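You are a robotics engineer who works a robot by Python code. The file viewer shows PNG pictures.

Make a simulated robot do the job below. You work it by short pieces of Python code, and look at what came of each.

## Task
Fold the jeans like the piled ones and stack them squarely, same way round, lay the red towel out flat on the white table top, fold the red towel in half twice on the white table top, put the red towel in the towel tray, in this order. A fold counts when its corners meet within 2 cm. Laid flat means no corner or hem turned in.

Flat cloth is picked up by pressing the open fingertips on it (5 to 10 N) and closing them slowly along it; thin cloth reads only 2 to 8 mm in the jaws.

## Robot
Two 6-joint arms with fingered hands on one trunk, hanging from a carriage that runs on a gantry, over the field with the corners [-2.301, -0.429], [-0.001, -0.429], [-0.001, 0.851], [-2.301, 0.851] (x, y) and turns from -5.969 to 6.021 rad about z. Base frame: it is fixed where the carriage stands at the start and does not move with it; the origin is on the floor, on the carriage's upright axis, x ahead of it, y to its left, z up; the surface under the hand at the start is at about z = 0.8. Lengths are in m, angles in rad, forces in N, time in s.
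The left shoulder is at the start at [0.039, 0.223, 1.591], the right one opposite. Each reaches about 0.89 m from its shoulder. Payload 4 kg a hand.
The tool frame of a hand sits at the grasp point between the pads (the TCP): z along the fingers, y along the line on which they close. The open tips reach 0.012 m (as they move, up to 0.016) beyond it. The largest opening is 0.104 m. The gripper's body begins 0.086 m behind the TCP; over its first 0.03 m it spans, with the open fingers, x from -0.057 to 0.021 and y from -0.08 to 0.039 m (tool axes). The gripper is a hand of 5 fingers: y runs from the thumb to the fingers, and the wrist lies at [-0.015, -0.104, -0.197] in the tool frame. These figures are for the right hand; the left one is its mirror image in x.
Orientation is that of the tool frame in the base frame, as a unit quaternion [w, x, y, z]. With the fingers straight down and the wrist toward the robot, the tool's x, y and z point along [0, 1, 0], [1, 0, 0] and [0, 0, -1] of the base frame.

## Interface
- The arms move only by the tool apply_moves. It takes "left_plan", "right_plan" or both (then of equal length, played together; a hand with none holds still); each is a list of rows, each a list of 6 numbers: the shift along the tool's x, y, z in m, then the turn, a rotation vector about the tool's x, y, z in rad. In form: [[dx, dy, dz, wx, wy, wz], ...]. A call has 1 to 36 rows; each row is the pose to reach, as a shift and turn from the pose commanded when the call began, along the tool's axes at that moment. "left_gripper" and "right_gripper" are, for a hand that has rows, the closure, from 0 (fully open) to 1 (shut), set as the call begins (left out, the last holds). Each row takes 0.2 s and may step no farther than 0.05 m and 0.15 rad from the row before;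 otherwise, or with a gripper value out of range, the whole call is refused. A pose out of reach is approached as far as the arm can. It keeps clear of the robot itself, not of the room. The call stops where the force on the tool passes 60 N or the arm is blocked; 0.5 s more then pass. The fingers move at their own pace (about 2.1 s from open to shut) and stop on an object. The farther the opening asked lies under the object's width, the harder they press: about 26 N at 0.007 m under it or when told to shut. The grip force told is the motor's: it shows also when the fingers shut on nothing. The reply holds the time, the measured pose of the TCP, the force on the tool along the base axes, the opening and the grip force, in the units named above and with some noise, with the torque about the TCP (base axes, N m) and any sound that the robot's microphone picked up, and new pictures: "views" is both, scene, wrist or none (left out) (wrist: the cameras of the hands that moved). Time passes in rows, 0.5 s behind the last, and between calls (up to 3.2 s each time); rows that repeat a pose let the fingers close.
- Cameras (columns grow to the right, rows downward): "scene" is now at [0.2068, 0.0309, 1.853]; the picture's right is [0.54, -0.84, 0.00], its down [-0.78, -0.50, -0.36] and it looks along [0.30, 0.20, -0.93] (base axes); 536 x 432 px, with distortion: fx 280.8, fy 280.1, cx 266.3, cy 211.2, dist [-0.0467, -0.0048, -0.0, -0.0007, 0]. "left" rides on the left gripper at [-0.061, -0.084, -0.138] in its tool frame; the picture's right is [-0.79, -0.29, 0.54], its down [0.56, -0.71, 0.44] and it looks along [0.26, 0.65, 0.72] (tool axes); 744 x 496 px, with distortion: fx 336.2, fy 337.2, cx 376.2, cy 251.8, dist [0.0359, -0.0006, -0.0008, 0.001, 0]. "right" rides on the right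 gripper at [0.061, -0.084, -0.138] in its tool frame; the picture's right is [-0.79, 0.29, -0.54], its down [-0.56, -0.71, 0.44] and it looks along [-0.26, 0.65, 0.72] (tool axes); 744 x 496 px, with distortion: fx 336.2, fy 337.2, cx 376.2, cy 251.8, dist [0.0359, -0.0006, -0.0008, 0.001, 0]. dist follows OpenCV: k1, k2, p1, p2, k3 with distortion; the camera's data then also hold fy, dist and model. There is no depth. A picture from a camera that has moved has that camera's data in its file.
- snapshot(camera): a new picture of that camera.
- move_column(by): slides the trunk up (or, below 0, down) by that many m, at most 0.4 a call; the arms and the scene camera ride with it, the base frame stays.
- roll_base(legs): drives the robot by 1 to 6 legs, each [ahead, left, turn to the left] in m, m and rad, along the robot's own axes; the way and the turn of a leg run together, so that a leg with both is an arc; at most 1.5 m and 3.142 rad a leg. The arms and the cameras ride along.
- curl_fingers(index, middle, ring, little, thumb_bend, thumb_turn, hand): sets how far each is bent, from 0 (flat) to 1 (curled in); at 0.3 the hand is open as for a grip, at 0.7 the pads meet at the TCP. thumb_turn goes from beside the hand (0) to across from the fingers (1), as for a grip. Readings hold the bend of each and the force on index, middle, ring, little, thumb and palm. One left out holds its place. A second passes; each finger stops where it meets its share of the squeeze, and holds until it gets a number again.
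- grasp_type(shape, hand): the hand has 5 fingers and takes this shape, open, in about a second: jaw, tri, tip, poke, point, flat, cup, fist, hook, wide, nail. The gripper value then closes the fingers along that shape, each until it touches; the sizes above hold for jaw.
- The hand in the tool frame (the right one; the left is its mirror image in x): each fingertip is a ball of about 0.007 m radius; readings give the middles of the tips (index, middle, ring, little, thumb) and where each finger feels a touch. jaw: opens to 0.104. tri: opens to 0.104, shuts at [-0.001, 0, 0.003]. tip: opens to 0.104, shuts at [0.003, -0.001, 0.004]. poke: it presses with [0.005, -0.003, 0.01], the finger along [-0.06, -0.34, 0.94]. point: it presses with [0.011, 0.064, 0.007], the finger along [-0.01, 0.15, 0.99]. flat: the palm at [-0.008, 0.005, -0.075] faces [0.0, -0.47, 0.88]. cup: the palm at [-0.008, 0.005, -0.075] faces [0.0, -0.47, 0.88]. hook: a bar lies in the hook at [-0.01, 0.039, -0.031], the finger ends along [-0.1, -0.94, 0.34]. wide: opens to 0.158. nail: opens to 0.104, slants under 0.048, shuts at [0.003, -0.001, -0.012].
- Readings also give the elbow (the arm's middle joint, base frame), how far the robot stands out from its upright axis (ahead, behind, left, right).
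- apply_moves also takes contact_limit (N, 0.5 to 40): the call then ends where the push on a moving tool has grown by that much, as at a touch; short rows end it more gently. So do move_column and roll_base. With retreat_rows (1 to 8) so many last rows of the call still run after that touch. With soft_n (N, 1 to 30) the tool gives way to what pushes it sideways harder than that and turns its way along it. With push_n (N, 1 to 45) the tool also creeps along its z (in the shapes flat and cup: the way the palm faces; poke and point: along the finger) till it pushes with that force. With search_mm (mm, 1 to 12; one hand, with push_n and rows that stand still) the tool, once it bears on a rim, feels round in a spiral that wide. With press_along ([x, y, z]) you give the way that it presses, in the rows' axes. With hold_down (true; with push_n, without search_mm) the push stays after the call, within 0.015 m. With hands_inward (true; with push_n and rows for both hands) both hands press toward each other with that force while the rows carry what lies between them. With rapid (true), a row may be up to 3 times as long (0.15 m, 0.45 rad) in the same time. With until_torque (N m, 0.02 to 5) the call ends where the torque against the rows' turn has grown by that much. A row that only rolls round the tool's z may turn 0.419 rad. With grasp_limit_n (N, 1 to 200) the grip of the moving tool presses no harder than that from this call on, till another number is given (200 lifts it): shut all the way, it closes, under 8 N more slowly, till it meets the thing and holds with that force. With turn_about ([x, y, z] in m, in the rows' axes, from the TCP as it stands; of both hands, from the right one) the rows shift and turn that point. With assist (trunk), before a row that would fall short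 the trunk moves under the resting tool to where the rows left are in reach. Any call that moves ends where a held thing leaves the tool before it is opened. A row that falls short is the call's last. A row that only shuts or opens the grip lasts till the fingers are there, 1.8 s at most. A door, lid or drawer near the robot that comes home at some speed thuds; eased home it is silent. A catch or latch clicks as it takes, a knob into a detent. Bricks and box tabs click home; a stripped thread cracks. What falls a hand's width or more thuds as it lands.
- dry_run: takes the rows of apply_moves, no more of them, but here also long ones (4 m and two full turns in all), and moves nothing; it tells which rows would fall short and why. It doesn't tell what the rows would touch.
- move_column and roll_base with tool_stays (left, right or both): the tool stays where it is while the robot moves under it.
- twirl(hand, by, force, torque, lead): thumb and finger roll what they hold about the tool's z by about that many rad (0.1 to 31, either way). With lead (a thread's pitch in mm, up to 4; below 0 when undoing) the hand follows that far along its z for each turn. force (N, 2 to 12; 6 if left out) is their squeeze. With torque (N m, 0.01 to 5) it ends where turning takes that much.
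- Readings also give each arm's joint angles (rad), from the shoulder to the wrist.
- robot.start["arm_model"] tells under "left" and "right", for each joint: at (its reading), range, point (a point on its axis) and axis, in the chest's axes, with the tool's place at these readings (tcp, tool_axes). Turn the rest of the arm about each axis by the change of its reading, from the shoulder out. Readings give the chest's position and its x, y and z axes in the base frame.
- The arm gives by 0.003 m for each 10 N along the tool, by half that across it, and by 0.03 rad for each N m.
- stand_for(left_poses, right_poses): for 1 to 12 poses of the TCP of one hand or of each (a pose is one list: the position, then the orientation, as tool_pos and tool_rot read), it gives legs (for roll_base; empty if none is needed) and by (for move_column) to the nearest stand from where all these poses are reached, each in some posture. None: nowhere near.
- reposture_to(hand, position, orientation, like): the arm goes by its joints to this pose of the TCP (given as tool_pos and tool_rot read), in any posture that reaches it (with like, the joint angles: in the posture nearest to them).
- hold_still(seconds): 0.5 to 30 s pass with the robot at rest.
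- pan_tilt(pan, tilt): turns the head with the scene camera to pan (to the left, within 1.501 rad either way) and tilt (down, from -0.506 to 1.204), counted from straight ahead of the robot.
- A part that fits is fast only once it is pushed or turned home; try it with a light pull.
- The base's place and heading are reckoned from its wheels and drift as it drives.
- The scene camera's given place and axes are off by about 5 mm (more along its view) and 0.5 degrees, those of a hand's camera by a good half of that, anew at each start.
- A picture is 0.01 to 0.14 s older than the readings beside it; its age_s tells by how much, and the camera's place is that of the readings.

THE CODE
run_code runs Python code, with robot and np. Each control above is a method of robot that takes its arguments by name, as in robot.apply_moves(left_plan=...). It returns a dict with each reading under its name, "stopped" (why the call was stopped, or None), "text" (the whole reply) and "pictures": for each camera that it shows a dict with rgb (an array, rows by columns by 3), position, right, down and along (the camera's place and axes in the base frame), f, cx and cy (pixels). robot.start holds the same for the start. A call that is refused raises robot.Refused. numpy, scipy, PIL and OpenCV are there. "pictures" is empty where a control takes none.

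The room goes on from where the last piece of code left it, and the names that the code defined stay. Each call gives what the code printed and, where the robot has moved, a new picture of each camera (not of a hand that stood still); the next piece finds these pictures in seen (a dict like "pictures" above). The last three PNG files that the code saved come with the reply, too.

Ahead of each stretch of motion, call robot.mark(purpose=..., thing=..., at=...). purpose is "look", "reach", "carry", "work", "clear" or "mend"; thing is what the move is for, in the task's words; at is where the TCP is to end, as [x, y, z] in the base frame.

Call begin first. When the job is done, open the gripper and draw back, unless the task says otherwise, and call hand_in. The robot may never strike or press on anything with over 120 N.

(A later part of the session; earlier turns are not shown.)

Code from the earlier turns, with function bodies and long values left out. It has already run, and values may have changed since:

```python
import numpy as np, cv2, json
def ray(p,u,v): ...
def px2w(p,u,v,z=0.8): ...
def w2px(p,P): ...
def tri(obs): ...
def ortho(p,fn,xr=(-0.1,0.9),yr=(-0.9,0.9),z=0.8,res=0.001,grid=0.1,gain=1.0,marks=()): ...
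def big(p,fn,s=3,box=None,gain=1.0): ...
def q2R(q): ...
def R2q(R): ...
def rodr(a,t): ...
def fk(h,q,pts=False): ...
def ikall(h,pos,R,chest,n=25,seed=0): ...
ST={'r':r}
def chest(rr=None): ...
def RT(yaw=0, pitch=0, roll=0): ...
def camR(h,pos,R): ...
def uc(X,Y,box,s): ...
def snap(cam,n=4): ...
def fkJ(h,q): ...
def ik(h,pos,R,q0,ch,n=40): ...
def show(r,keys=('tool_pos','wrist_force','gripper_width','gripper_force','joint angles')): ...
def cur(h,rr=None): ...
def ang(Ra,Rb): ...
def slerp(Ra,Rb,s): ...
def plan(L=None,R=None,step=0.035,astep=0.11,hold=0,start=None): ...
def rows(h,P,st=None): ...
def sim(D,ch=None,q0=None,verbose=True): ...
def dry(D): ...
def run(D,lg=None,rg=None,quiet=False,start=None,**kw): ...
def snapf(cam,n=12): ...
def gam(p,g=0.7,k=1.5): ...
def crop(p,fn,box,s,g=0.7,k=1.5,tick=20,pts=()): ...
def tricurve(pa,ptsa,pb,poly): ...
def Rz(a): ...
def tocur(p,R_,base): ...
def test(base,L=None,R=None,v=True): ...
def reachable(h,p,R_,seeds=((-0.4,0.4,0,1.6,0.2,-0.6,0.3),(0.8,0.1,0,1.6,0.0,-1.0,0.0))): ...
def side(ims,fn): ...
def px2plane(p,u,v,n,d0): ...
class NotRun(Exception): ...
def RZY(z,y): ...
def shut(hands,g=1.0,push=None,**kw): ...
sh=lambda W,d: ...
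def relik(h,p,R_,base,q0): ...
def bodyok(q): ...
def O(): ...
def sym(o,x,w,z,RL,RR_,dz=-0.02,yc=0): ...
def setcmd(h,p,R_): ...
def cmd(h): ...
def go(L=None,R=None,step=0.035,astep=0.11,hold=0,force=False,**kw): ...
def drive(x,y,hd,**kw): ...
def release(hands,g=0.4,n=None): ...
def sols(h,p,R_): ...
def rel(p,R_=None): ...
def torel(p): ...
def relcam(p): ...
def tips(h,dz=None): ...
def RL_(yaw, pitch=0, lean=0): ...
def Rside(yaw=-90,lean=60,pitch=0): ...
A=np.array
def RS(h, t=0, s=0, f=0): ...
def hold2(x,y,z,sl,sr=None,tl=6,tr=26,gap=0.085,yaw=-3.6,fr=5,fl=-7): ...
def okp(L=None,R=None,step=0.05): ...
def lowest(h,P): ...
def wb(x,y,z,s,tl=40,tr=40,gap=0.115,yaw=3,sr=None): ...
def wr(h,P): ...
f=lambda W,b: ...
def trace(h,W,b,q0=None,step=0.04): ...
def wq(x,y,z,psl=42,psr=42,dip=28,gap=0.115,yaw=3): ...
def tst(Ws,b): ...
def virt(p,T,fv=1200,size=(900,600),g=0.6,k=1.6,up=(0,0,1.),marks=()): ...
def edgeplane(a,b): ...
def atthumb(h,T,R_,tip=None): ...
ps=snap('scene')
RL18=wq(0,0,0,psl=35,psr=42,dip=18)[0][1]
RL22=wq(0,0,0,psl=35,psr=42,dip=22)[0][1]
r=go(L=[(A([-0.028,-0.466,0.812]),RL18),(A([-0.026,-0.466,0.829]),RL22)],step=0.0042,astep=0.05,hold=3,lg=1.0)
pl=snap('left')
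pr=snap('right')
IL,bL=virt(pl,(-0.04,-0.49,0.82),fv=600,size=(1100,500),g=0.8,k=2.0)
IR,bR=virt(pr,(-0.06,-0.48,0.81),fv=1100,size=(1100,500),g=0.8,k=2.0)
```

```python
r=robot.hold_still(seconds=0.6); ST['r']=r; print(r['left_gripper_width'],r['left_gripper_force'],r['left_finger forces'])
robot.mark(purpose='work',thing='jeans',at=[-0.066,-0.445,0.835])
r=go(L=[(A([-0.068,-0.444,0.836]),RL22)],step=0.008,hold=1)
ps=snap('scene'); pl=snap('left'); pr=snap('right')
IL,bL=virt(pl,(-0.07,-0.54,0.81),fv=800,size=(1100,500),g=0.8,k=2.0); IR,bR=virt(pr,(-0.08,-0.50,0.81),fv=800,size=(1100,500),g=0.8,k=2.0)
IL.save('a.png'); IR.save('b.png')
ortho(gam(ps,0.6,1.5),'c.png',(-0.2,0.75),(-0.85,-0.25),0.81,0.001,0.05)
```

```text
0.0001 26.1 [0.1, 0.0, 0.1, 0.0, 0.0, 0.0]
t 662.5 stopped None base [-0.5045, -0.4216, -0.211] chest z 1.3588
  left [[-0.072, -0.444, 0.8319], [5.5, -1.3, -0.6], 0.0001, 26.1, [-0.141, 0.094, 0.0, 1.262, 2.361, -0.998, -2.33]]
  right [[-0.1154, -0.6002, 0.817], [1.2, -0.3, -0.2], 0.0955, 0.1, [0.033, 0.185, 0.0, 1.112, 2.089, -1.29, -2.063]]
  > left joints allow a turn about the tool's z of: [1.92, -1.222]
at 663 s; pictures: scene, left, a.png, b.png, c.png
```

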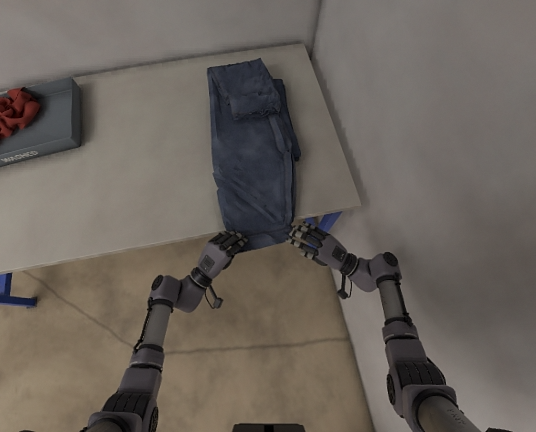

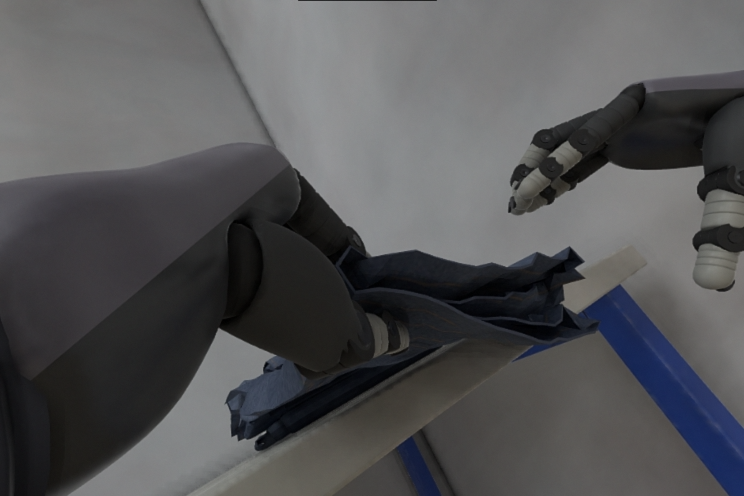

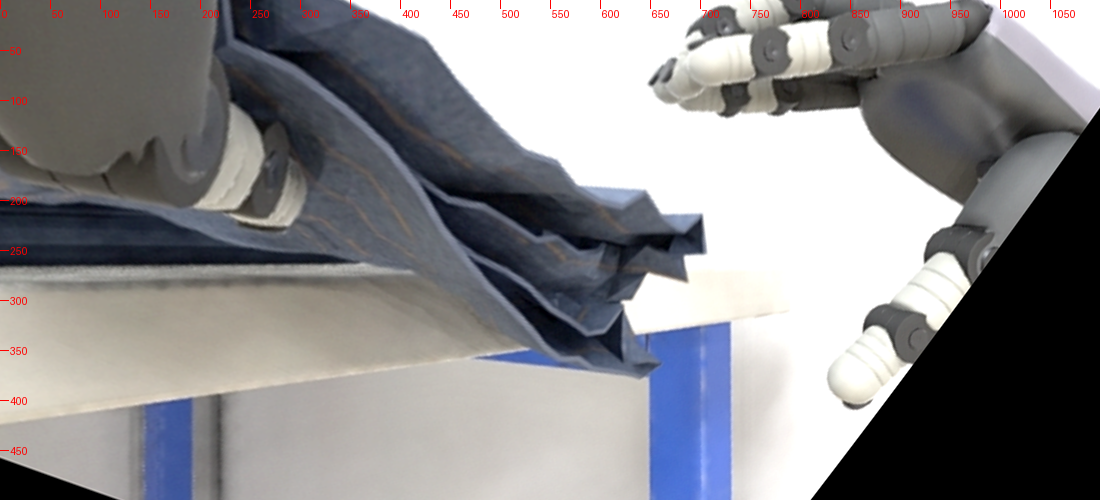

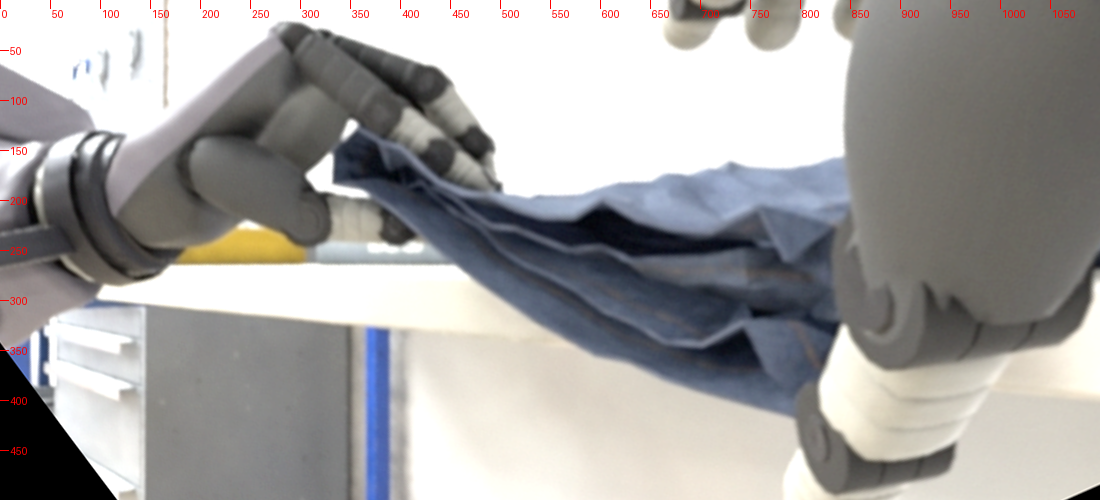

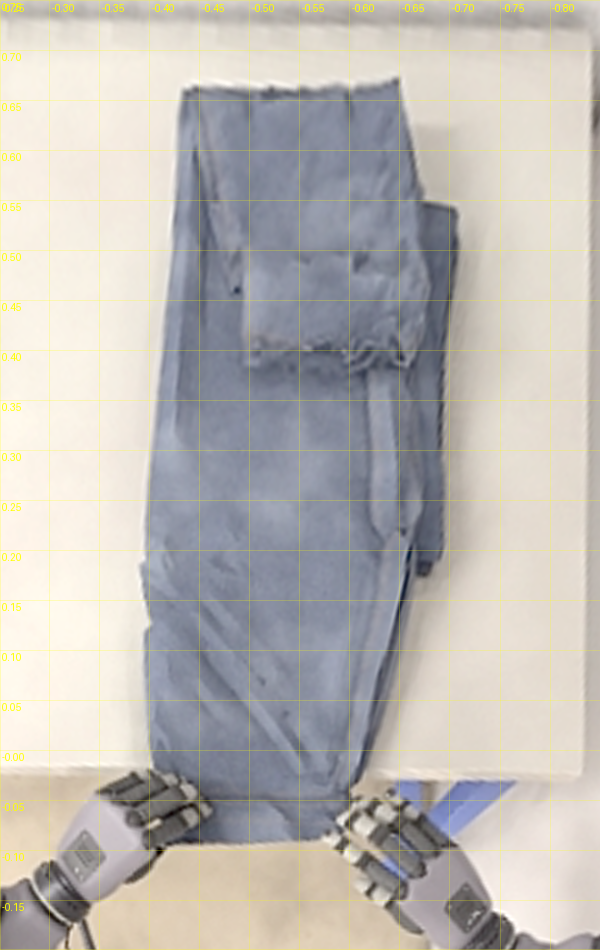

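```python
print('dip3',tri([bL(590,334),bR(700,345)]),'peak3',tri([bL(620,303),bR(750,318)]))
print('top dip',tri([bL(660,215),bR(795,258)]),'top peak',tri([bL(645,191),bR(765,210)]))
for x in (-0.06,-0.075,-0.09):
    print(x,'L-cam',[px2plane(*bL(*q),A([1.,0,0]),x).round(3) for q in((657,365),(703,215),(686,280),(560,360),(645,191))])
print('scene',[px2w(ps,u,v,z).round(3) for u,v,z in((250,250,0.82),(270,245,0.81),(286,241,0.81))])
print(np.round(tips('right'),3))
```

```text
dip3 (array([-0.074, -0.554,  0.783]), [0.0007607390223596739, 0.0007607390223595039]) peak3 (array([-0.075, -0.571,  0.792]), [0.0009714170030620187, 0.0009714170030623639])
top dip (array([-0.08 , -0.586,  0.815]), [0.007476128210970738, 0.007476128210970857]) top peak (array([-0.079, -0.578,  0.825]), [0.005032381965214867, 0.005032381965214458])
-0.06 L-cam [array([-0.06 , -0.618,  0.767]), array([-0.06 , -0.655,  0.826]), array([-0.06 , -0.64 ,  0.799]), array([-0.06 , -0.558,  0.775]), array([-0.06 , -0.609,  0.833])]
-0.075 L-cam [array([-0.075, -0.593,  0.771]), array([-0.075, -0.627,  0.824]), array([-0.075, -0.613,  0.8  ]), array([-0.075, -0.538,  0.778]), array([-0.075, -0.585,  0.83 ])]
-0.09 L-cam [array([-0.09 , -0.568,  0.775]), array([-0.09 , -0.598,  0.822]), array([-0.09 , -0.586,  0.8  ]), array([-0.09 , -0.519,  0.781]), array([-0.09 , -0.561,  0.828])]
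scene [array([-0.096, -0.463,  0.82 ]), array([-0.091, -0.524,  0.81 ]), array([-0.089, -0.573,  0.81 ])]
[[-0.106 -0.571  0.865]
 [-0.09  -0.584  0.863]
 [-0.075 -0.6    0.866]
 [-0.069 -0.627  0.866]
 [-0.131 -0.617  0.765]]
at 663 s; pictures: none, as the robot has not moved
```

```python
for dip in (20,24,28):
    Rr_=wq(0,0,0,psl=35,psr=42,dip=dip)[1][1]
    Wr=[(A([-0.112,-0.612,0.792]),Rr_),(A([-0.046,-0.566,0.790]),Rr_)]
    D=plan(R=Wr); ok,q=sim(D,verbose=False); print(dip,ok,q['right'].round(2),dry(D)[:60])
```

```text
20 False [ 0.4   0.08  0.    0.43  2.16 -1.51 -2.37] right hand would fall short: row 2, 3, 4 (row 2: the arm is 
24 False [ 0.6   0.08  0.    0.03  2.1  -1.56 -2.54] right hand would fall short: row 3, 4 (row 3: the arm is str
28 True [ 0.44  0.08  0.    0.41  2.04 -1.4  -2.35] right hand would fall short: row 4 (row 4: the arm is stretc
at 663 s; pictures: scene
```

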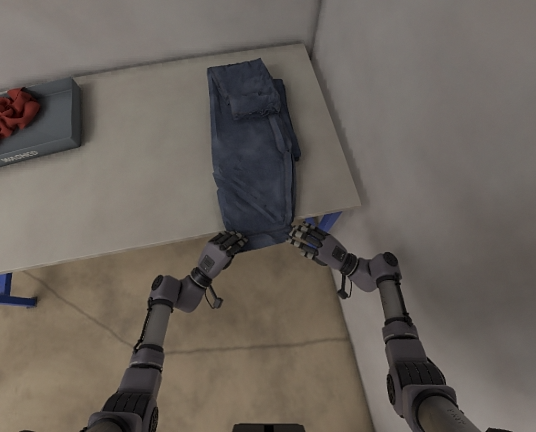

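```python
sel=None
for psr,dip in ((48,26),(52,26),(52,28),(56,28)):
    Rr_=wq(0,0,0,psl=35,psr=psr,dip=dip)[1][1]
    Wr=[(A([-0.115,-0.606,0.793]),Rr_),(A([-0.046,-0.567,0.790]),Rr_)]
    D=plan(R=Wr); ok,q=sim(D,verbose=False); d=dry(D); print(psr,dip,ok,q['right'].round(2),d[:60])
    if d.startswith('every') and q['right'][3]>0.55 and sel is None: sel=(psr,dip,Rr_,Wr)
if sel:
    RRp=sel[2]
    robot.mark(purpose='reach',thing='jeans',at=[-0.046,-0.567,0.82])
    r=go(R=sel[3],step=[0.014,0.012],astep=0.07,rg=0.0,hold=1)
    print(np.round(tips('right'),3))
    pl=snap('left'); pr=snap('right')
    IL,bL=virt(pl,(-0.07,-0.56,0.80),fv=900,size=(1100,500),g=0.8,k=2.0); IR,bR=virt(pr,(-0.06,-0.54,0.81),fv=600,size=(1100,500),g=0.8,k=2.0)
    IL.save('a.png'); IR.save('b.png')
```

```text
48 26 True [ 0.34  0.08  0.    0.54  2.14 -1.33 -2.37] every row is in reach
right fingertips at the last pose, as 
52 26 True [ 0.25  0.07  0.    0.68  2.18 -1.24 -2.35] every row is in reach
right fingertips at the last pose, as 
52 28 True [ 0.2   0.07  0.    0.8   2.13 -1.18 -2.28] every row is in reach
right fingertips at the last pose, as 
56 28 True [ 0.15  0.06  0.    0.87  2.17 -1.11 -2.31] every row is in reach
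right fingertips at the last pose, as 
t 666.1 stopped None base [-0.5045, -0.4216, -0.211] chest z 1.3588
  left [[-0.0724, -0.444, 0.832], [4.1, 0.1, -0.3], 0.0001, 25.9, [-0.141, 0.094, 0.0, 1.262, 2.361, -0.998, -2.328]]
  right [[-0.0478, -0.5667, 0.7899], [0.1, -0.8, 0.4], 0.0966, 0.1, [0.25, 0.068, 0.0, 0.677, 2.183, -1.246, -2.358]]
  > right joints allow a turn about the tool's z of: [1.222, -1.396]
[[-0.034 -0.541  0.841]
 [-0.02  -0.555  0.842]
 [-0.009 -0.573  0.843]
 [-0.007 -0.603  0.844]
 [-0.067 -0.582  0.736]]
at 666 s; pictures: scene, right, a.png, b.png
```

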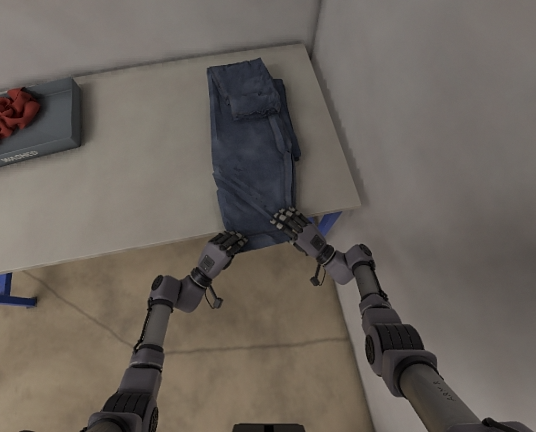

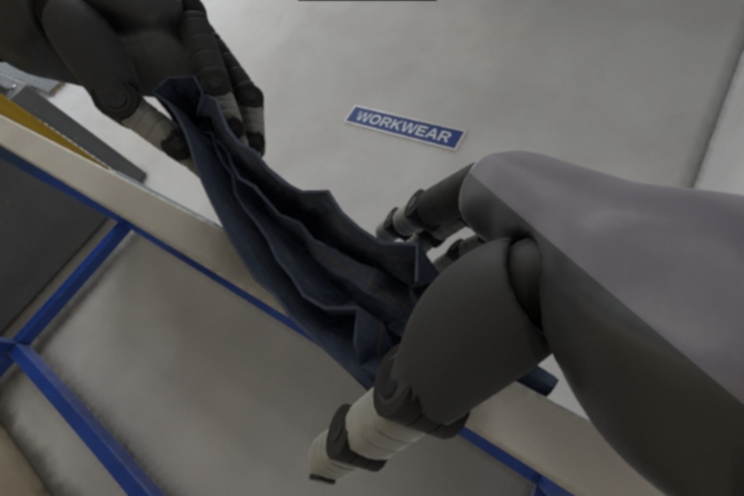

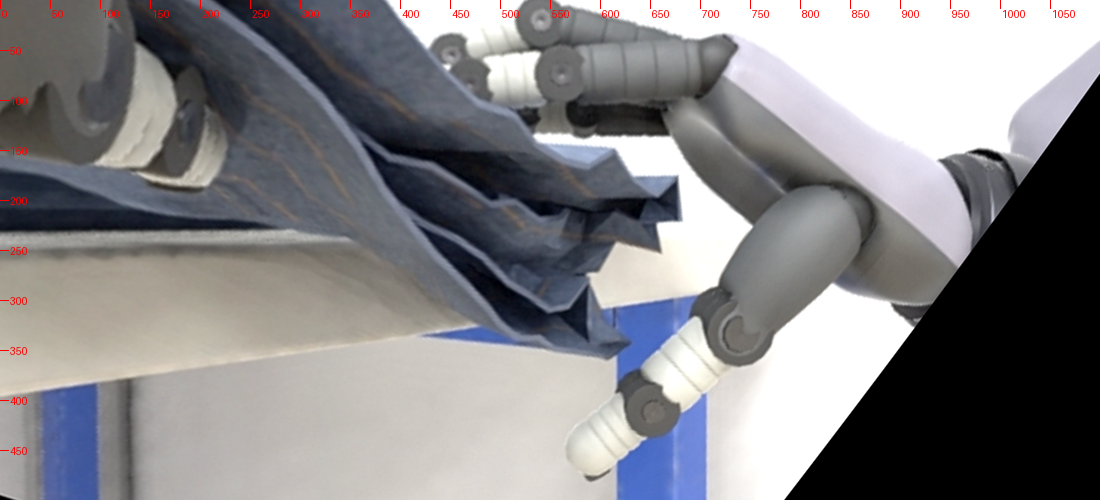

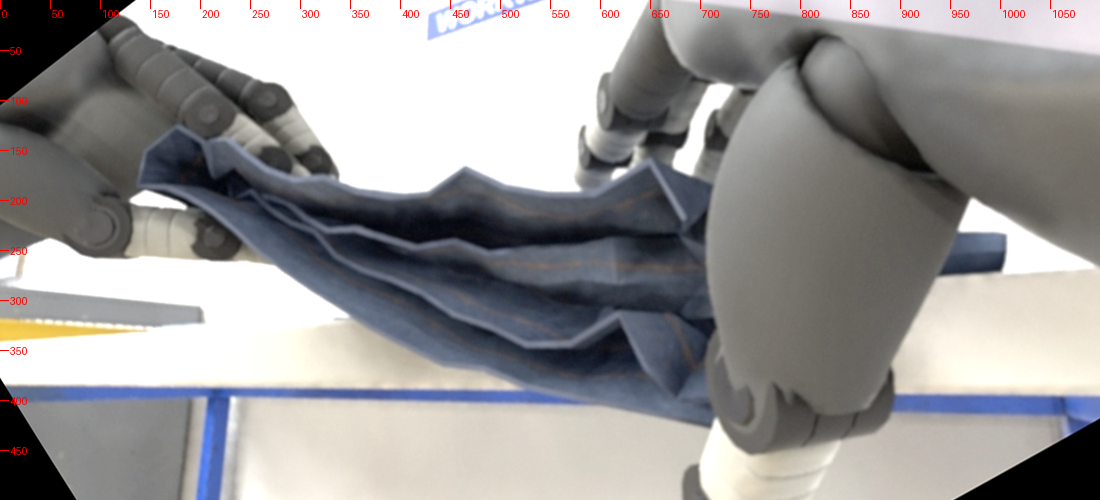

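```python
r=go(R=[(A([-0.040,-0.567,0.798]),RRp),(A([-0.040,-0.567,0.826]),RRp)],step=0.0035,hold=3,rg=1.0,quiet=True)
r=robot.hold_still(seconds=0.6); show(r)
ps=snap('scene'); pl=snap('left'); pr=snap('right')
IL,bL=virt(pl,(-0.07,-0.54,0.82),fv=800,size=(1100,500),g=0.8,k=2.0); IR,bR=virt(pr,(-0.06,-0.52,0.82),fv=600,size=(1100,500),g=0.8,k=2.0)
IL.save('a.png'); IR.save('b.png')
ortho(gam(ps,0.6,1.5),'c.png',(-0.2,0.75),(-0.85,-0.25),0.85,0.001,0.05)
```

```text
t 672.2 stopped None base [-0.5045, -0.4216, -0.211] chest z 1.3588
  left [[-0.0724, -0.444, 0.832], [4.6, -1.5, -0.7], 0.0001, 26.1, [-0.141, 0.094, 0.0, 1.262, 2.361, -0.998, -2.328]]
  right [[-0.0418, -0.5666, 0.8261], [0.4, -1.3, 0.1], 0.0002, 17.4, [0.117, 0.066, 0.0, 1.037, 2.112, -1.117, -2.157]]
at 672 s; pictures: scene, right, a.png, b.png, c.png
```

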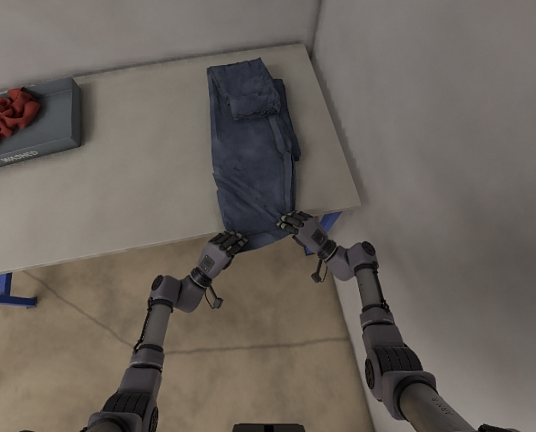

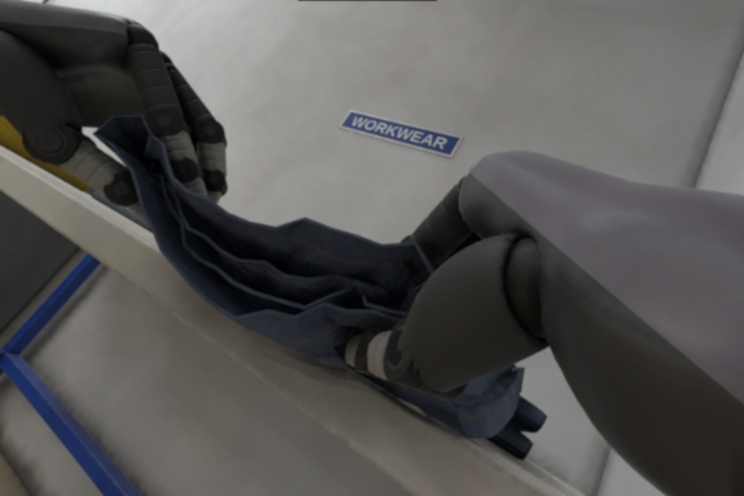

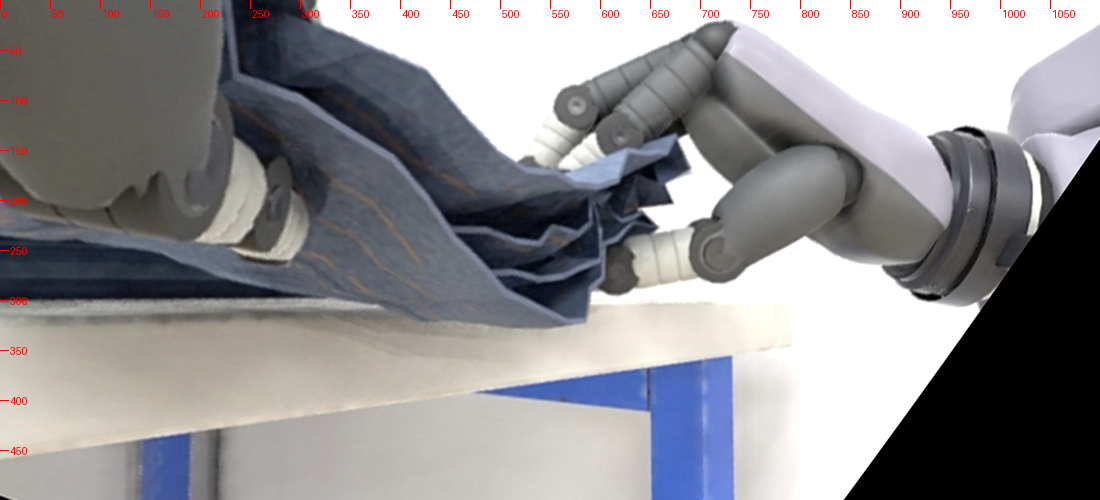

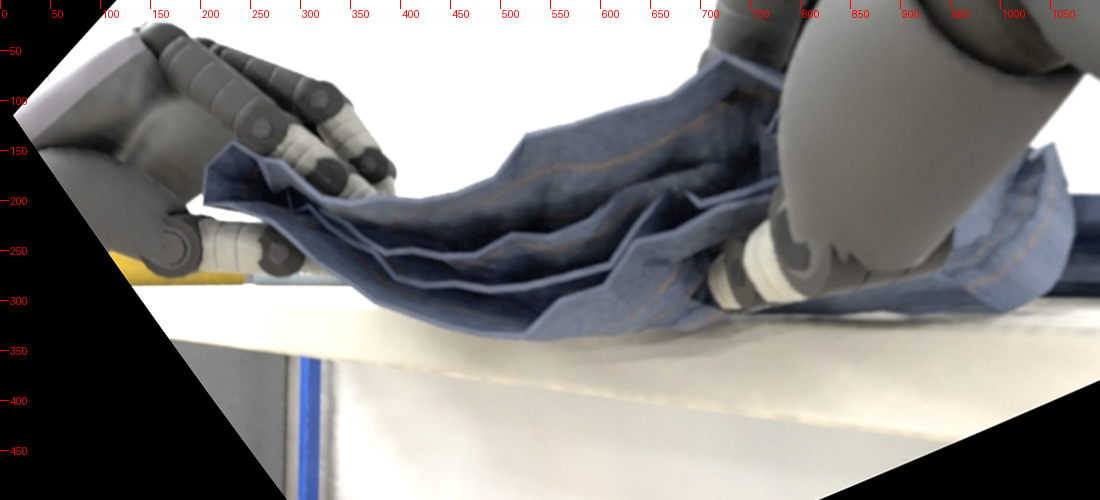

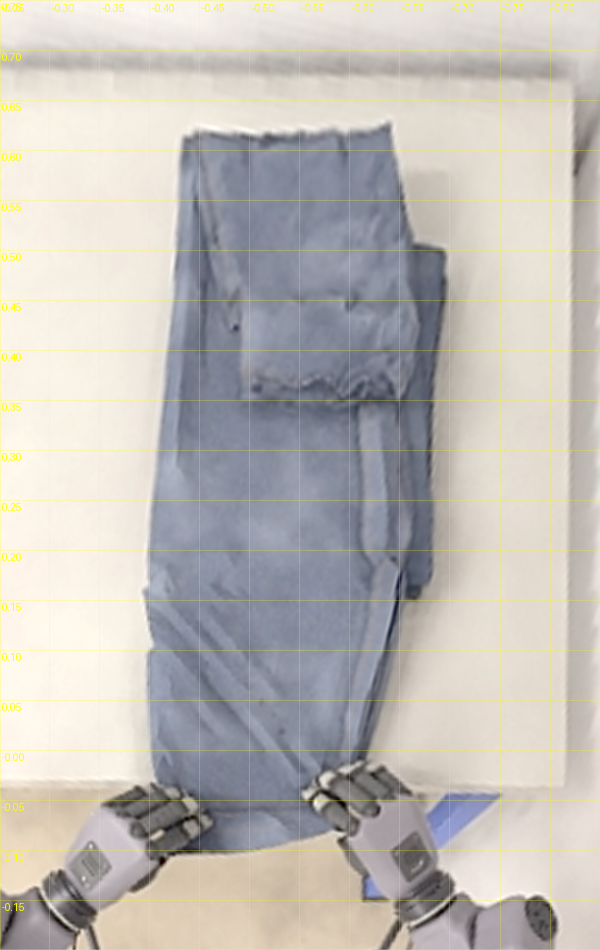

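```python
robot.mark(purpose='work',thing='jeans',at=[-0.12,-0.48,0.85])
Rr_=Rz(np.radians(-6))
r=go(L=[(A([-0.122,-0.419,0.852]),Rr_@RL22)],R=[(A([-0.113,-0.545,0.850]),Rr_@RRp)],step=0.009,hold=1)
ps=snap('scene'); pl=snap('left'); pr=snap('right')
IL,bL=virt(pl,(0.0,-0.52,0.84),fv=600,size=(1100,400),g=0.8,k=2.0); IR,bR=virt(pr,(0.0,-0.50,0.84),fv=600,size=(1100,400),g=0.8,k=2.0)
IL.save('a.png'); IR.save('b.png')
ortho(gam(ps,0.6,1.5),'c.png',(-0.2,0.7),(-0.85,-0.25),0.85,0.001,0.05)
```

```text
t 674.8 stopped None base [-0.5044, -0.4216, -0.211] chest z 1.3588
  left [[-0.1256, -0.4174, 0.8484], [1.2, -1.1, 0.2], 0.0001, 26.2, [-0.286, 0.169, 0.0, 1.449, 2.344, -1.045, -2.229]]
  right [[-0.114, -0.5432, 0.8506], [1.8, 1.1, -1.4], 0.0002, 26.2, [-0.218, 0.035, 0.0, 1.482, 2.105, -0.948, -2.114]]
  > left joints allow a turn about the tool's z of: [1.92, -1.222]
  > right joints allow a turn about the tool's z of: [0.873, -1.92]
at 675 s; pictures: scene, right, left, a.png, b.png, c.png
```

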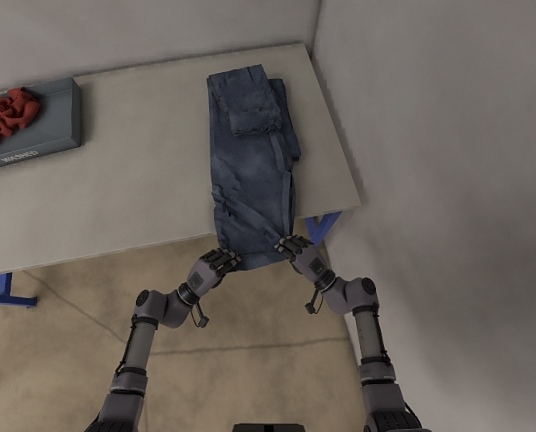

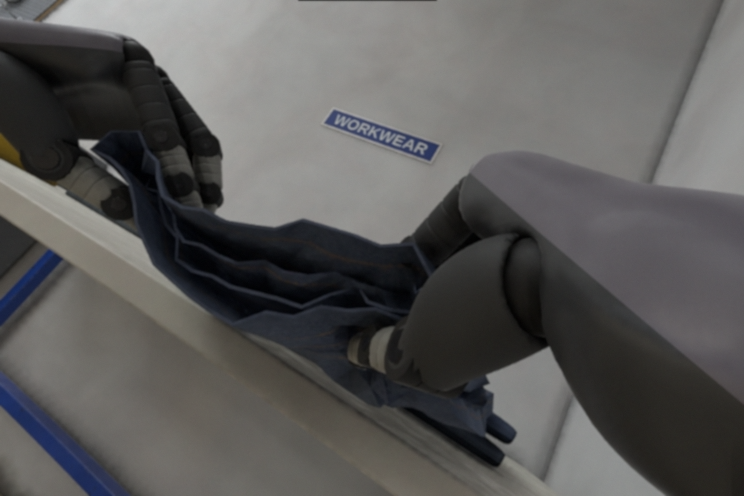

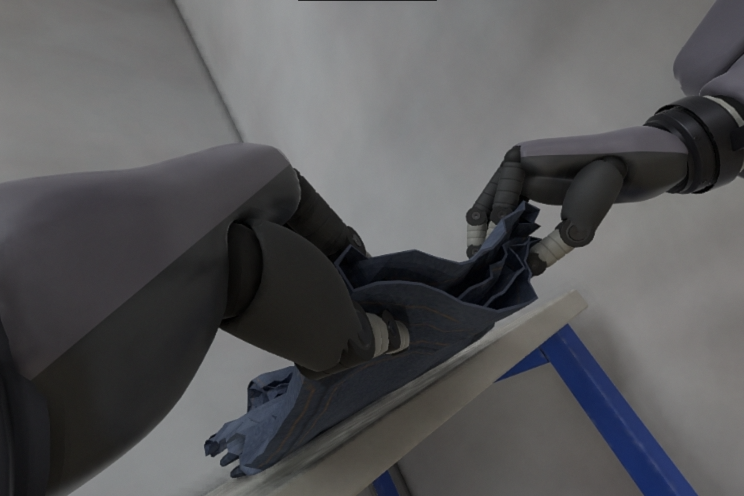

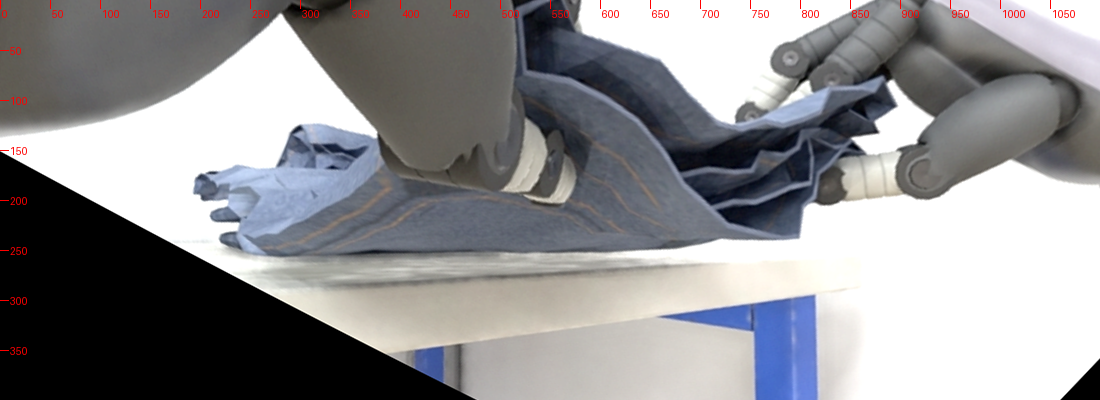

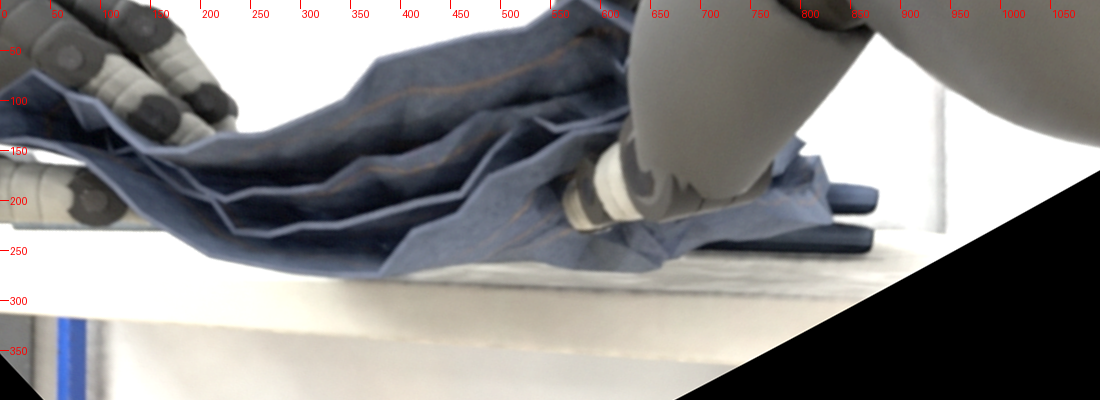

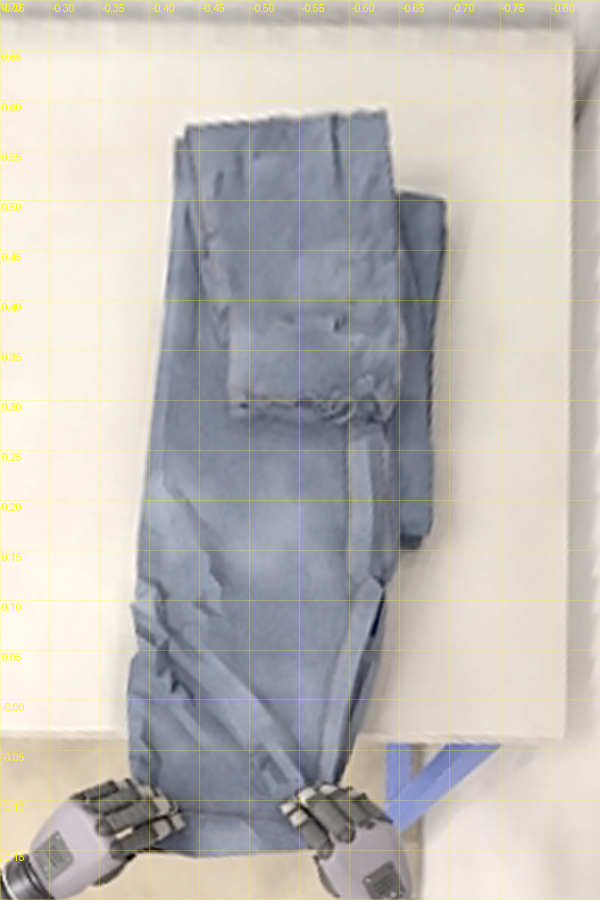

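```python
def wf(x,y,z,s,tl=35,tr=45,yaw=0,sr=None):
    a,b=wb(x,y,z,s,tl=tl,tr=tr,gap=0.126,yaw=yaw,sr=sr); return a,b
b0=ST['r']['robot x, y, heading']
W1=[((A([-0.140,-0.418,0.858]),cur('left')[1]),(A([-0.130,-0.544,0.858]),cur('right')[1])),wf(-0.095,-0.482,0.955,-40,tr=46),wf(-0.02,-0.487,1.0,-10,tr=42)]
D=plan([w[0] for w in W1],[w[1] for w in W1]); sim(D); print(dry(D)[:200])
for hd in (-6,-9):
  for cz in (1.40,1.44):
    b=(-0.02,-0.425,np.radians(hd),cz)
    W2=[wf(0.46,-0.485,1.06,10,tr=42),wf(0.51,-0.485,1.01,40,tr=40),wf(0.527,-0.485,0.96,55,tr=38)]
    print(hd,cz,tst(W2,b),wr('left',W2[-1][0]),wr('right',W2[-1][1]))
```

```text
sim left n 12 maxdq 0.35 end [-0.17 -0.15  0.    2.17  0.58 -1.01  0.32] min|q5| 0.50 bad []
 sim right n 12 maxdq 0.22 end [ 0.11 -0.24  0.    1.95  0.64 -1.34  0.05] min|q5| 0.80 bad []
right hand would fall short: row 10, 11, 12 (row 10: the arm would meet the robot's body; short by 0.013 m and 0.087 rad; another posture of the arm reaches the last pose; with assist the robot looks 
-6 1.4 (16, ["left hand would fall short: row 7..16 (row 7: the arm would meet the robot's body; short by 0.003 m and 0.017 "]) [ 0.548 -0.252  1.103] [ 0.559 -0.712  1.108]
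-6 1.44 (16, ["left hand would fall short: row 8..16 (row 8: the arm would meet the robot's body; short by 0.008 m and 0.07 r"]) [ 0.548 -0.252  1.103] [ 0.559 -0.712  1.108]
-9 1.4 (16, ["left hand would fall short: row 9..11 (row 9: the arm would meet the robot's body; short by 0.007 m and 0.052 ", "right hand would fall short: row 6..16 (row 6: the arm would meet the robot's body; short by 0.014 m and 0.105"]) [ 0.548 -0.252  1.103] [ 0.559 -0.712  1.108]
-9 1.44 (16, ["right hand would fall short: row 7..16 (row 7: the arm would meet the robot's body; short by 0.014 m and 0.122"]) [ 0.548 -0.252  1.103] [ 0.559 -0.712  1.108]
at 675 s; pictures: scene
```

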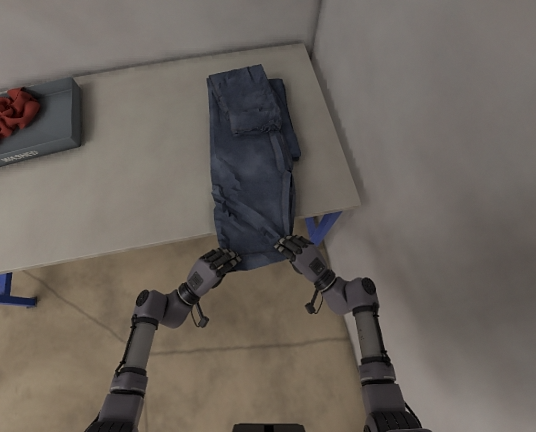

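```python
for tl,tr in ((30,36),(28,32)):
    W1=[((A([-0.140,-0.418,0.858]),cur('left')[1]),(A([-0.130,-0.544,0.858]),cur('right')[1])),wf(-0.095,-0.485,0.955,-40,tl=32,tr=tr+4),wf(-0.02,-0.495,1.0,-10,tl=tl,tr=tr)]
    D=plan([w[0] for w in W1],[w[1] for w in W1]); print(tl,tr,dry(D)[:150].split('\n')[0])
    for hd in (-7,-8.5,-10):
      for cz in (1.42,1.45):
        b=(-0.02,-0.425,np.radians(hd),cz)
        W2=[wf(0.46,-0.485,1.06,0,tl=tl,tr=tr),wf(0.51,-0.485,1.01,35,tl=tl,tr=tr),wf(0.527,-0.485,0.96,55,tl=tl,tr=tr)]
        print('  ',hd,cz,tst(W2,b))
```

```text
30 36 every row is in reach
   -7 1.42 (16, ['every row is in reach'])
   -7 1.45 (16, ['every row is in reach'])
   -8.5 1.42 (16, ['every row is in reach'])
   -8.5 1.45 (16, ['every row is in reach'])
   -10 1.42 (16, ['every row is in reach'])
   -10 1.45 (16, ['right hand would fall short: row 16 (row 16: the arm is stretched; short by 0.005 m and 0.035 rad; the last po'])
28 32 every row is in reach
   -7 1.42 (16, ['every row is in reach'])
   -7 1.45 (16, ['every row is in reach'])
   -8.5 1.42 (16, ['every row is in reach'])
   -8.5 1.45 (16, ['every row is in reach'])
   -10 1.42 (16, ['every row is in reach'])
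   -10 1.45 (16, ['every row is in reach'])
at 675 s; pictures: scene
```

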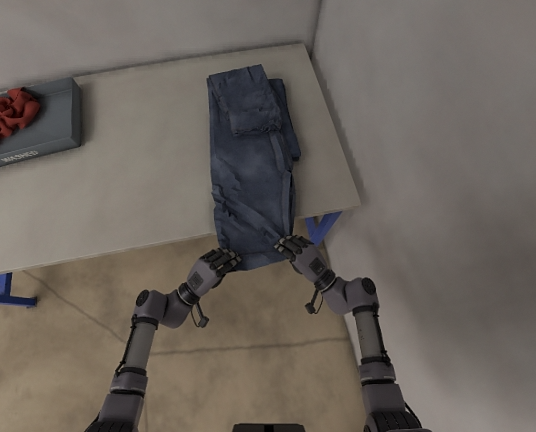

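```python
robot.mark(purpose='work',thing='jeans',at=[0.46,-0.485,1.07])
W1=[((A([-0.141,-0.418,0.858]),cur('left')[1]),(A([-0.130,-0.544,0.858]),cur('right')[1])),wf(-0.095,-0.488,0.955,-40,tl=32,tr=40),wf(-0.02,-0.501,1.0,-8,tl=30,tr=36,yaw=-2)]
r=go(L=[w[0] for w in W1],R=[w[1] for w in W1],step=[0.01,0.022,0.025],astep=0.11,quiet=True)
r=robot.move_column(by=0.07); show(r)
ps=snap('scene'); pl=snap('left'); pr=snap('right')
crop(ps,'a.png',(150,30,400,280),3.6,tick=20)
side([crop(pl,None,(0,0,744,496),1,tick=50),crop(pr,None,(0,0,744,496),1,tick=50)],'b.png')
```

```text
t 679.8 stopped None base [-0.5045, -0.4216, -0.211] chest z 1.4295
  left [[-0.0219, -0.4366, 1.0637], [-1.3, -0.9, 0.6], 0.0001, 26.3, [-0.145, -0.113, 0.0, 2.117, 0.696, -1.009, 0.347]]
  right [[-0.0233, -0.5639, 1.0686], [0.3, 1.5, -3.5], 0.0002, 25.6, [0.093, -0.148, 0.0, 1.937, 0.78, -1.285, 0.141]]
at 680 s; pictures: scene, right, left, a.png, b.png
```

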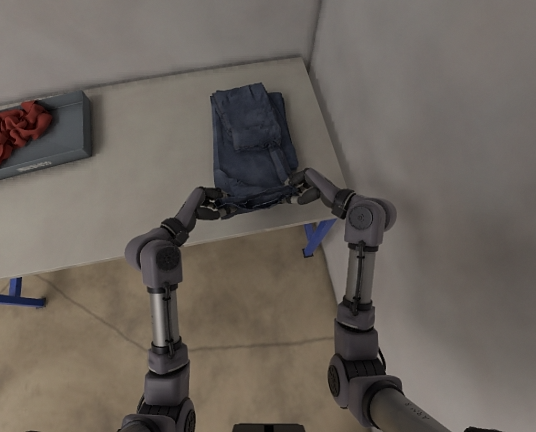

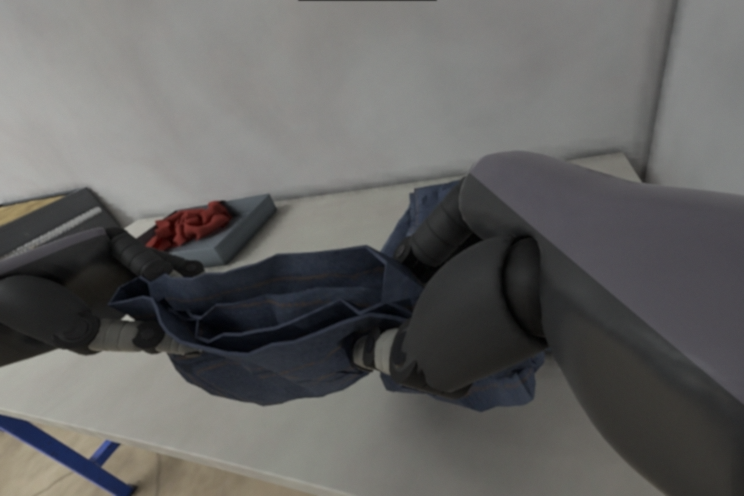

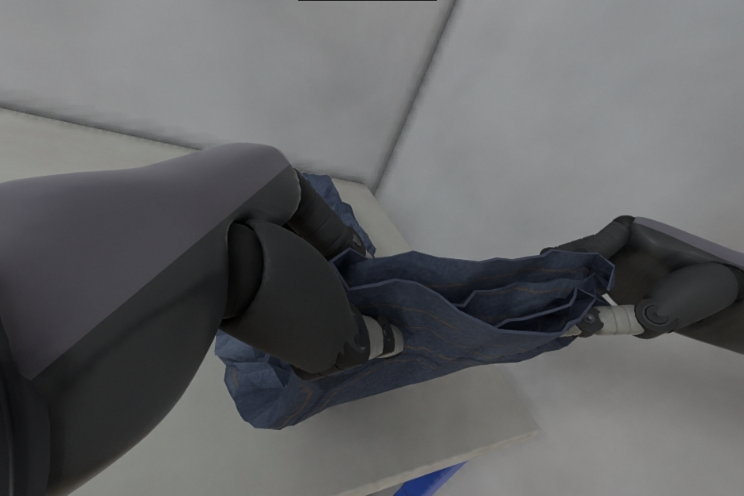

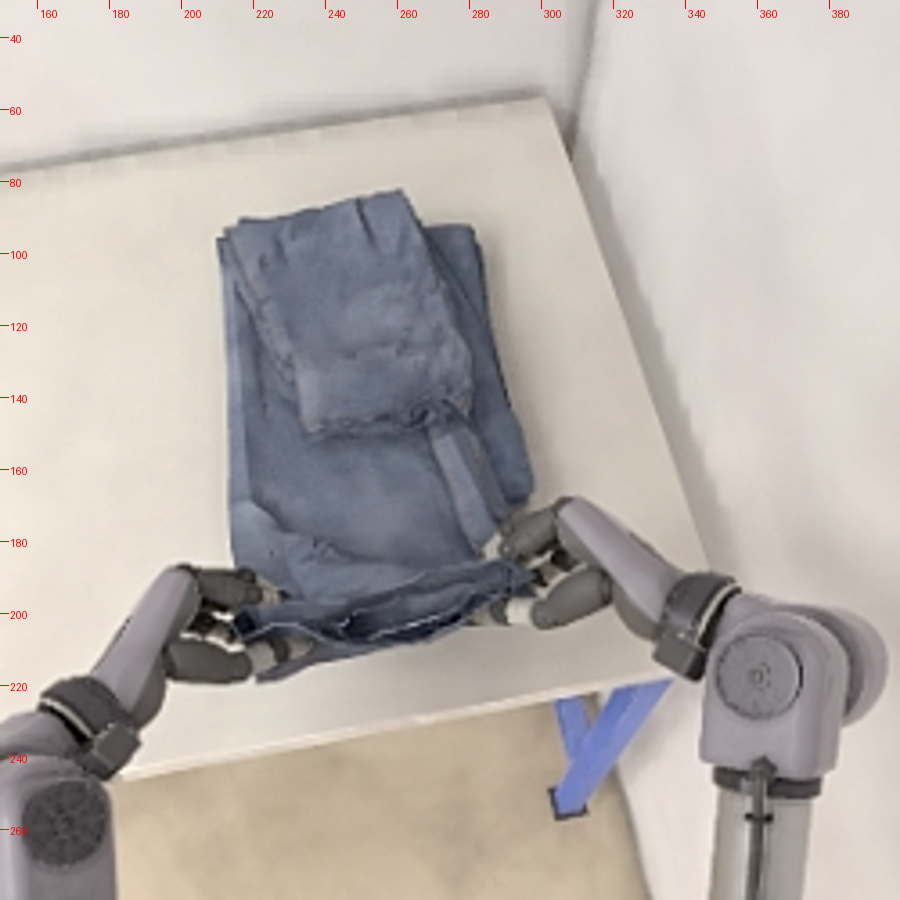

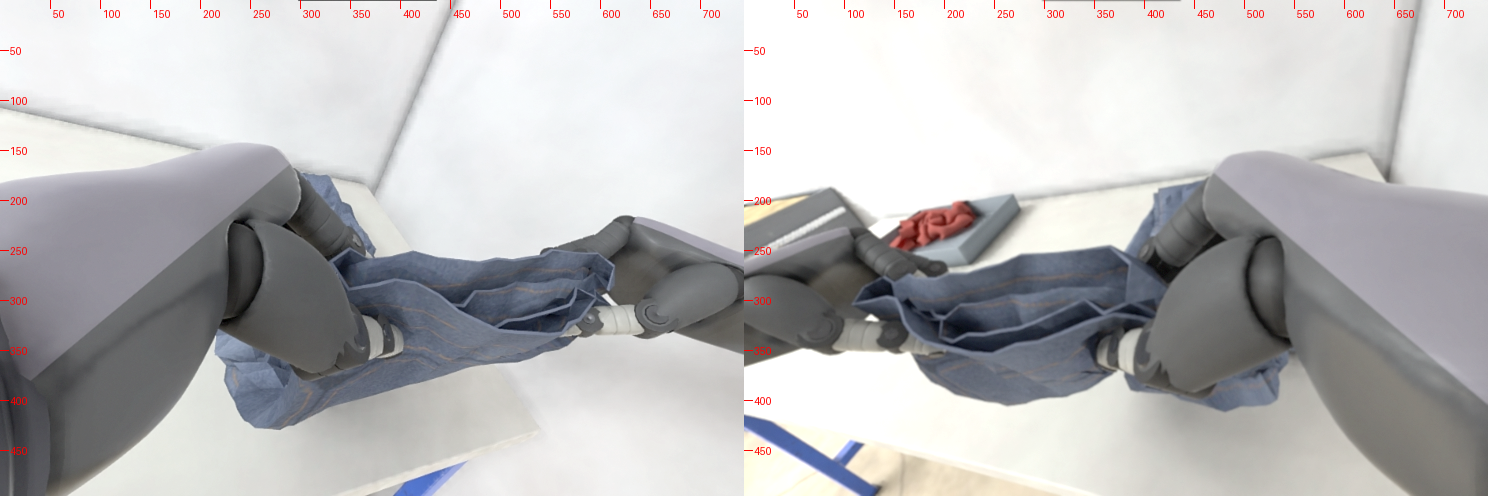

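```python
r=drive(-0.035,-0.424,np.radians(-9)); show(r)
ps=snap('scene'); pl=snap('left'); pr=snap('right')
crop(ps,'a.png',(150,120,400,370),3.6,tick=20)
side([crop(pl,None,(0,0,744,496),1,tick=50),crop(pr,None,(0,0,744,496),1,tick=50)],'b.png')
ortho(gam(ps,0.6,1.5),'c.png',(0.0,0.7),(-0.85,-0.25),0.87,0.001,0.05)
```

```text
t 682.9 stopped None base [-0.0383, -0.4223, -0.154] chest z 1.4301
  left [[0.4427, -0.407, 1.0644], [-0.8, -1.3, -0.4], 0.0001, 26.3, [-0.145, -0.113, 0.0, 2.119, 0.695, -1.009, 0.349]]
  right [[0.4499, -0.5337, 1.0695], [-0.9, 1.5, -2.4], 0.0002, 26.3, [0.094, -0.15, 0.0, 1.941, 0.778, -1.29, 0.143]]
at 683 s; pictures: scene, right, left, a.png, b.png, c.png
```

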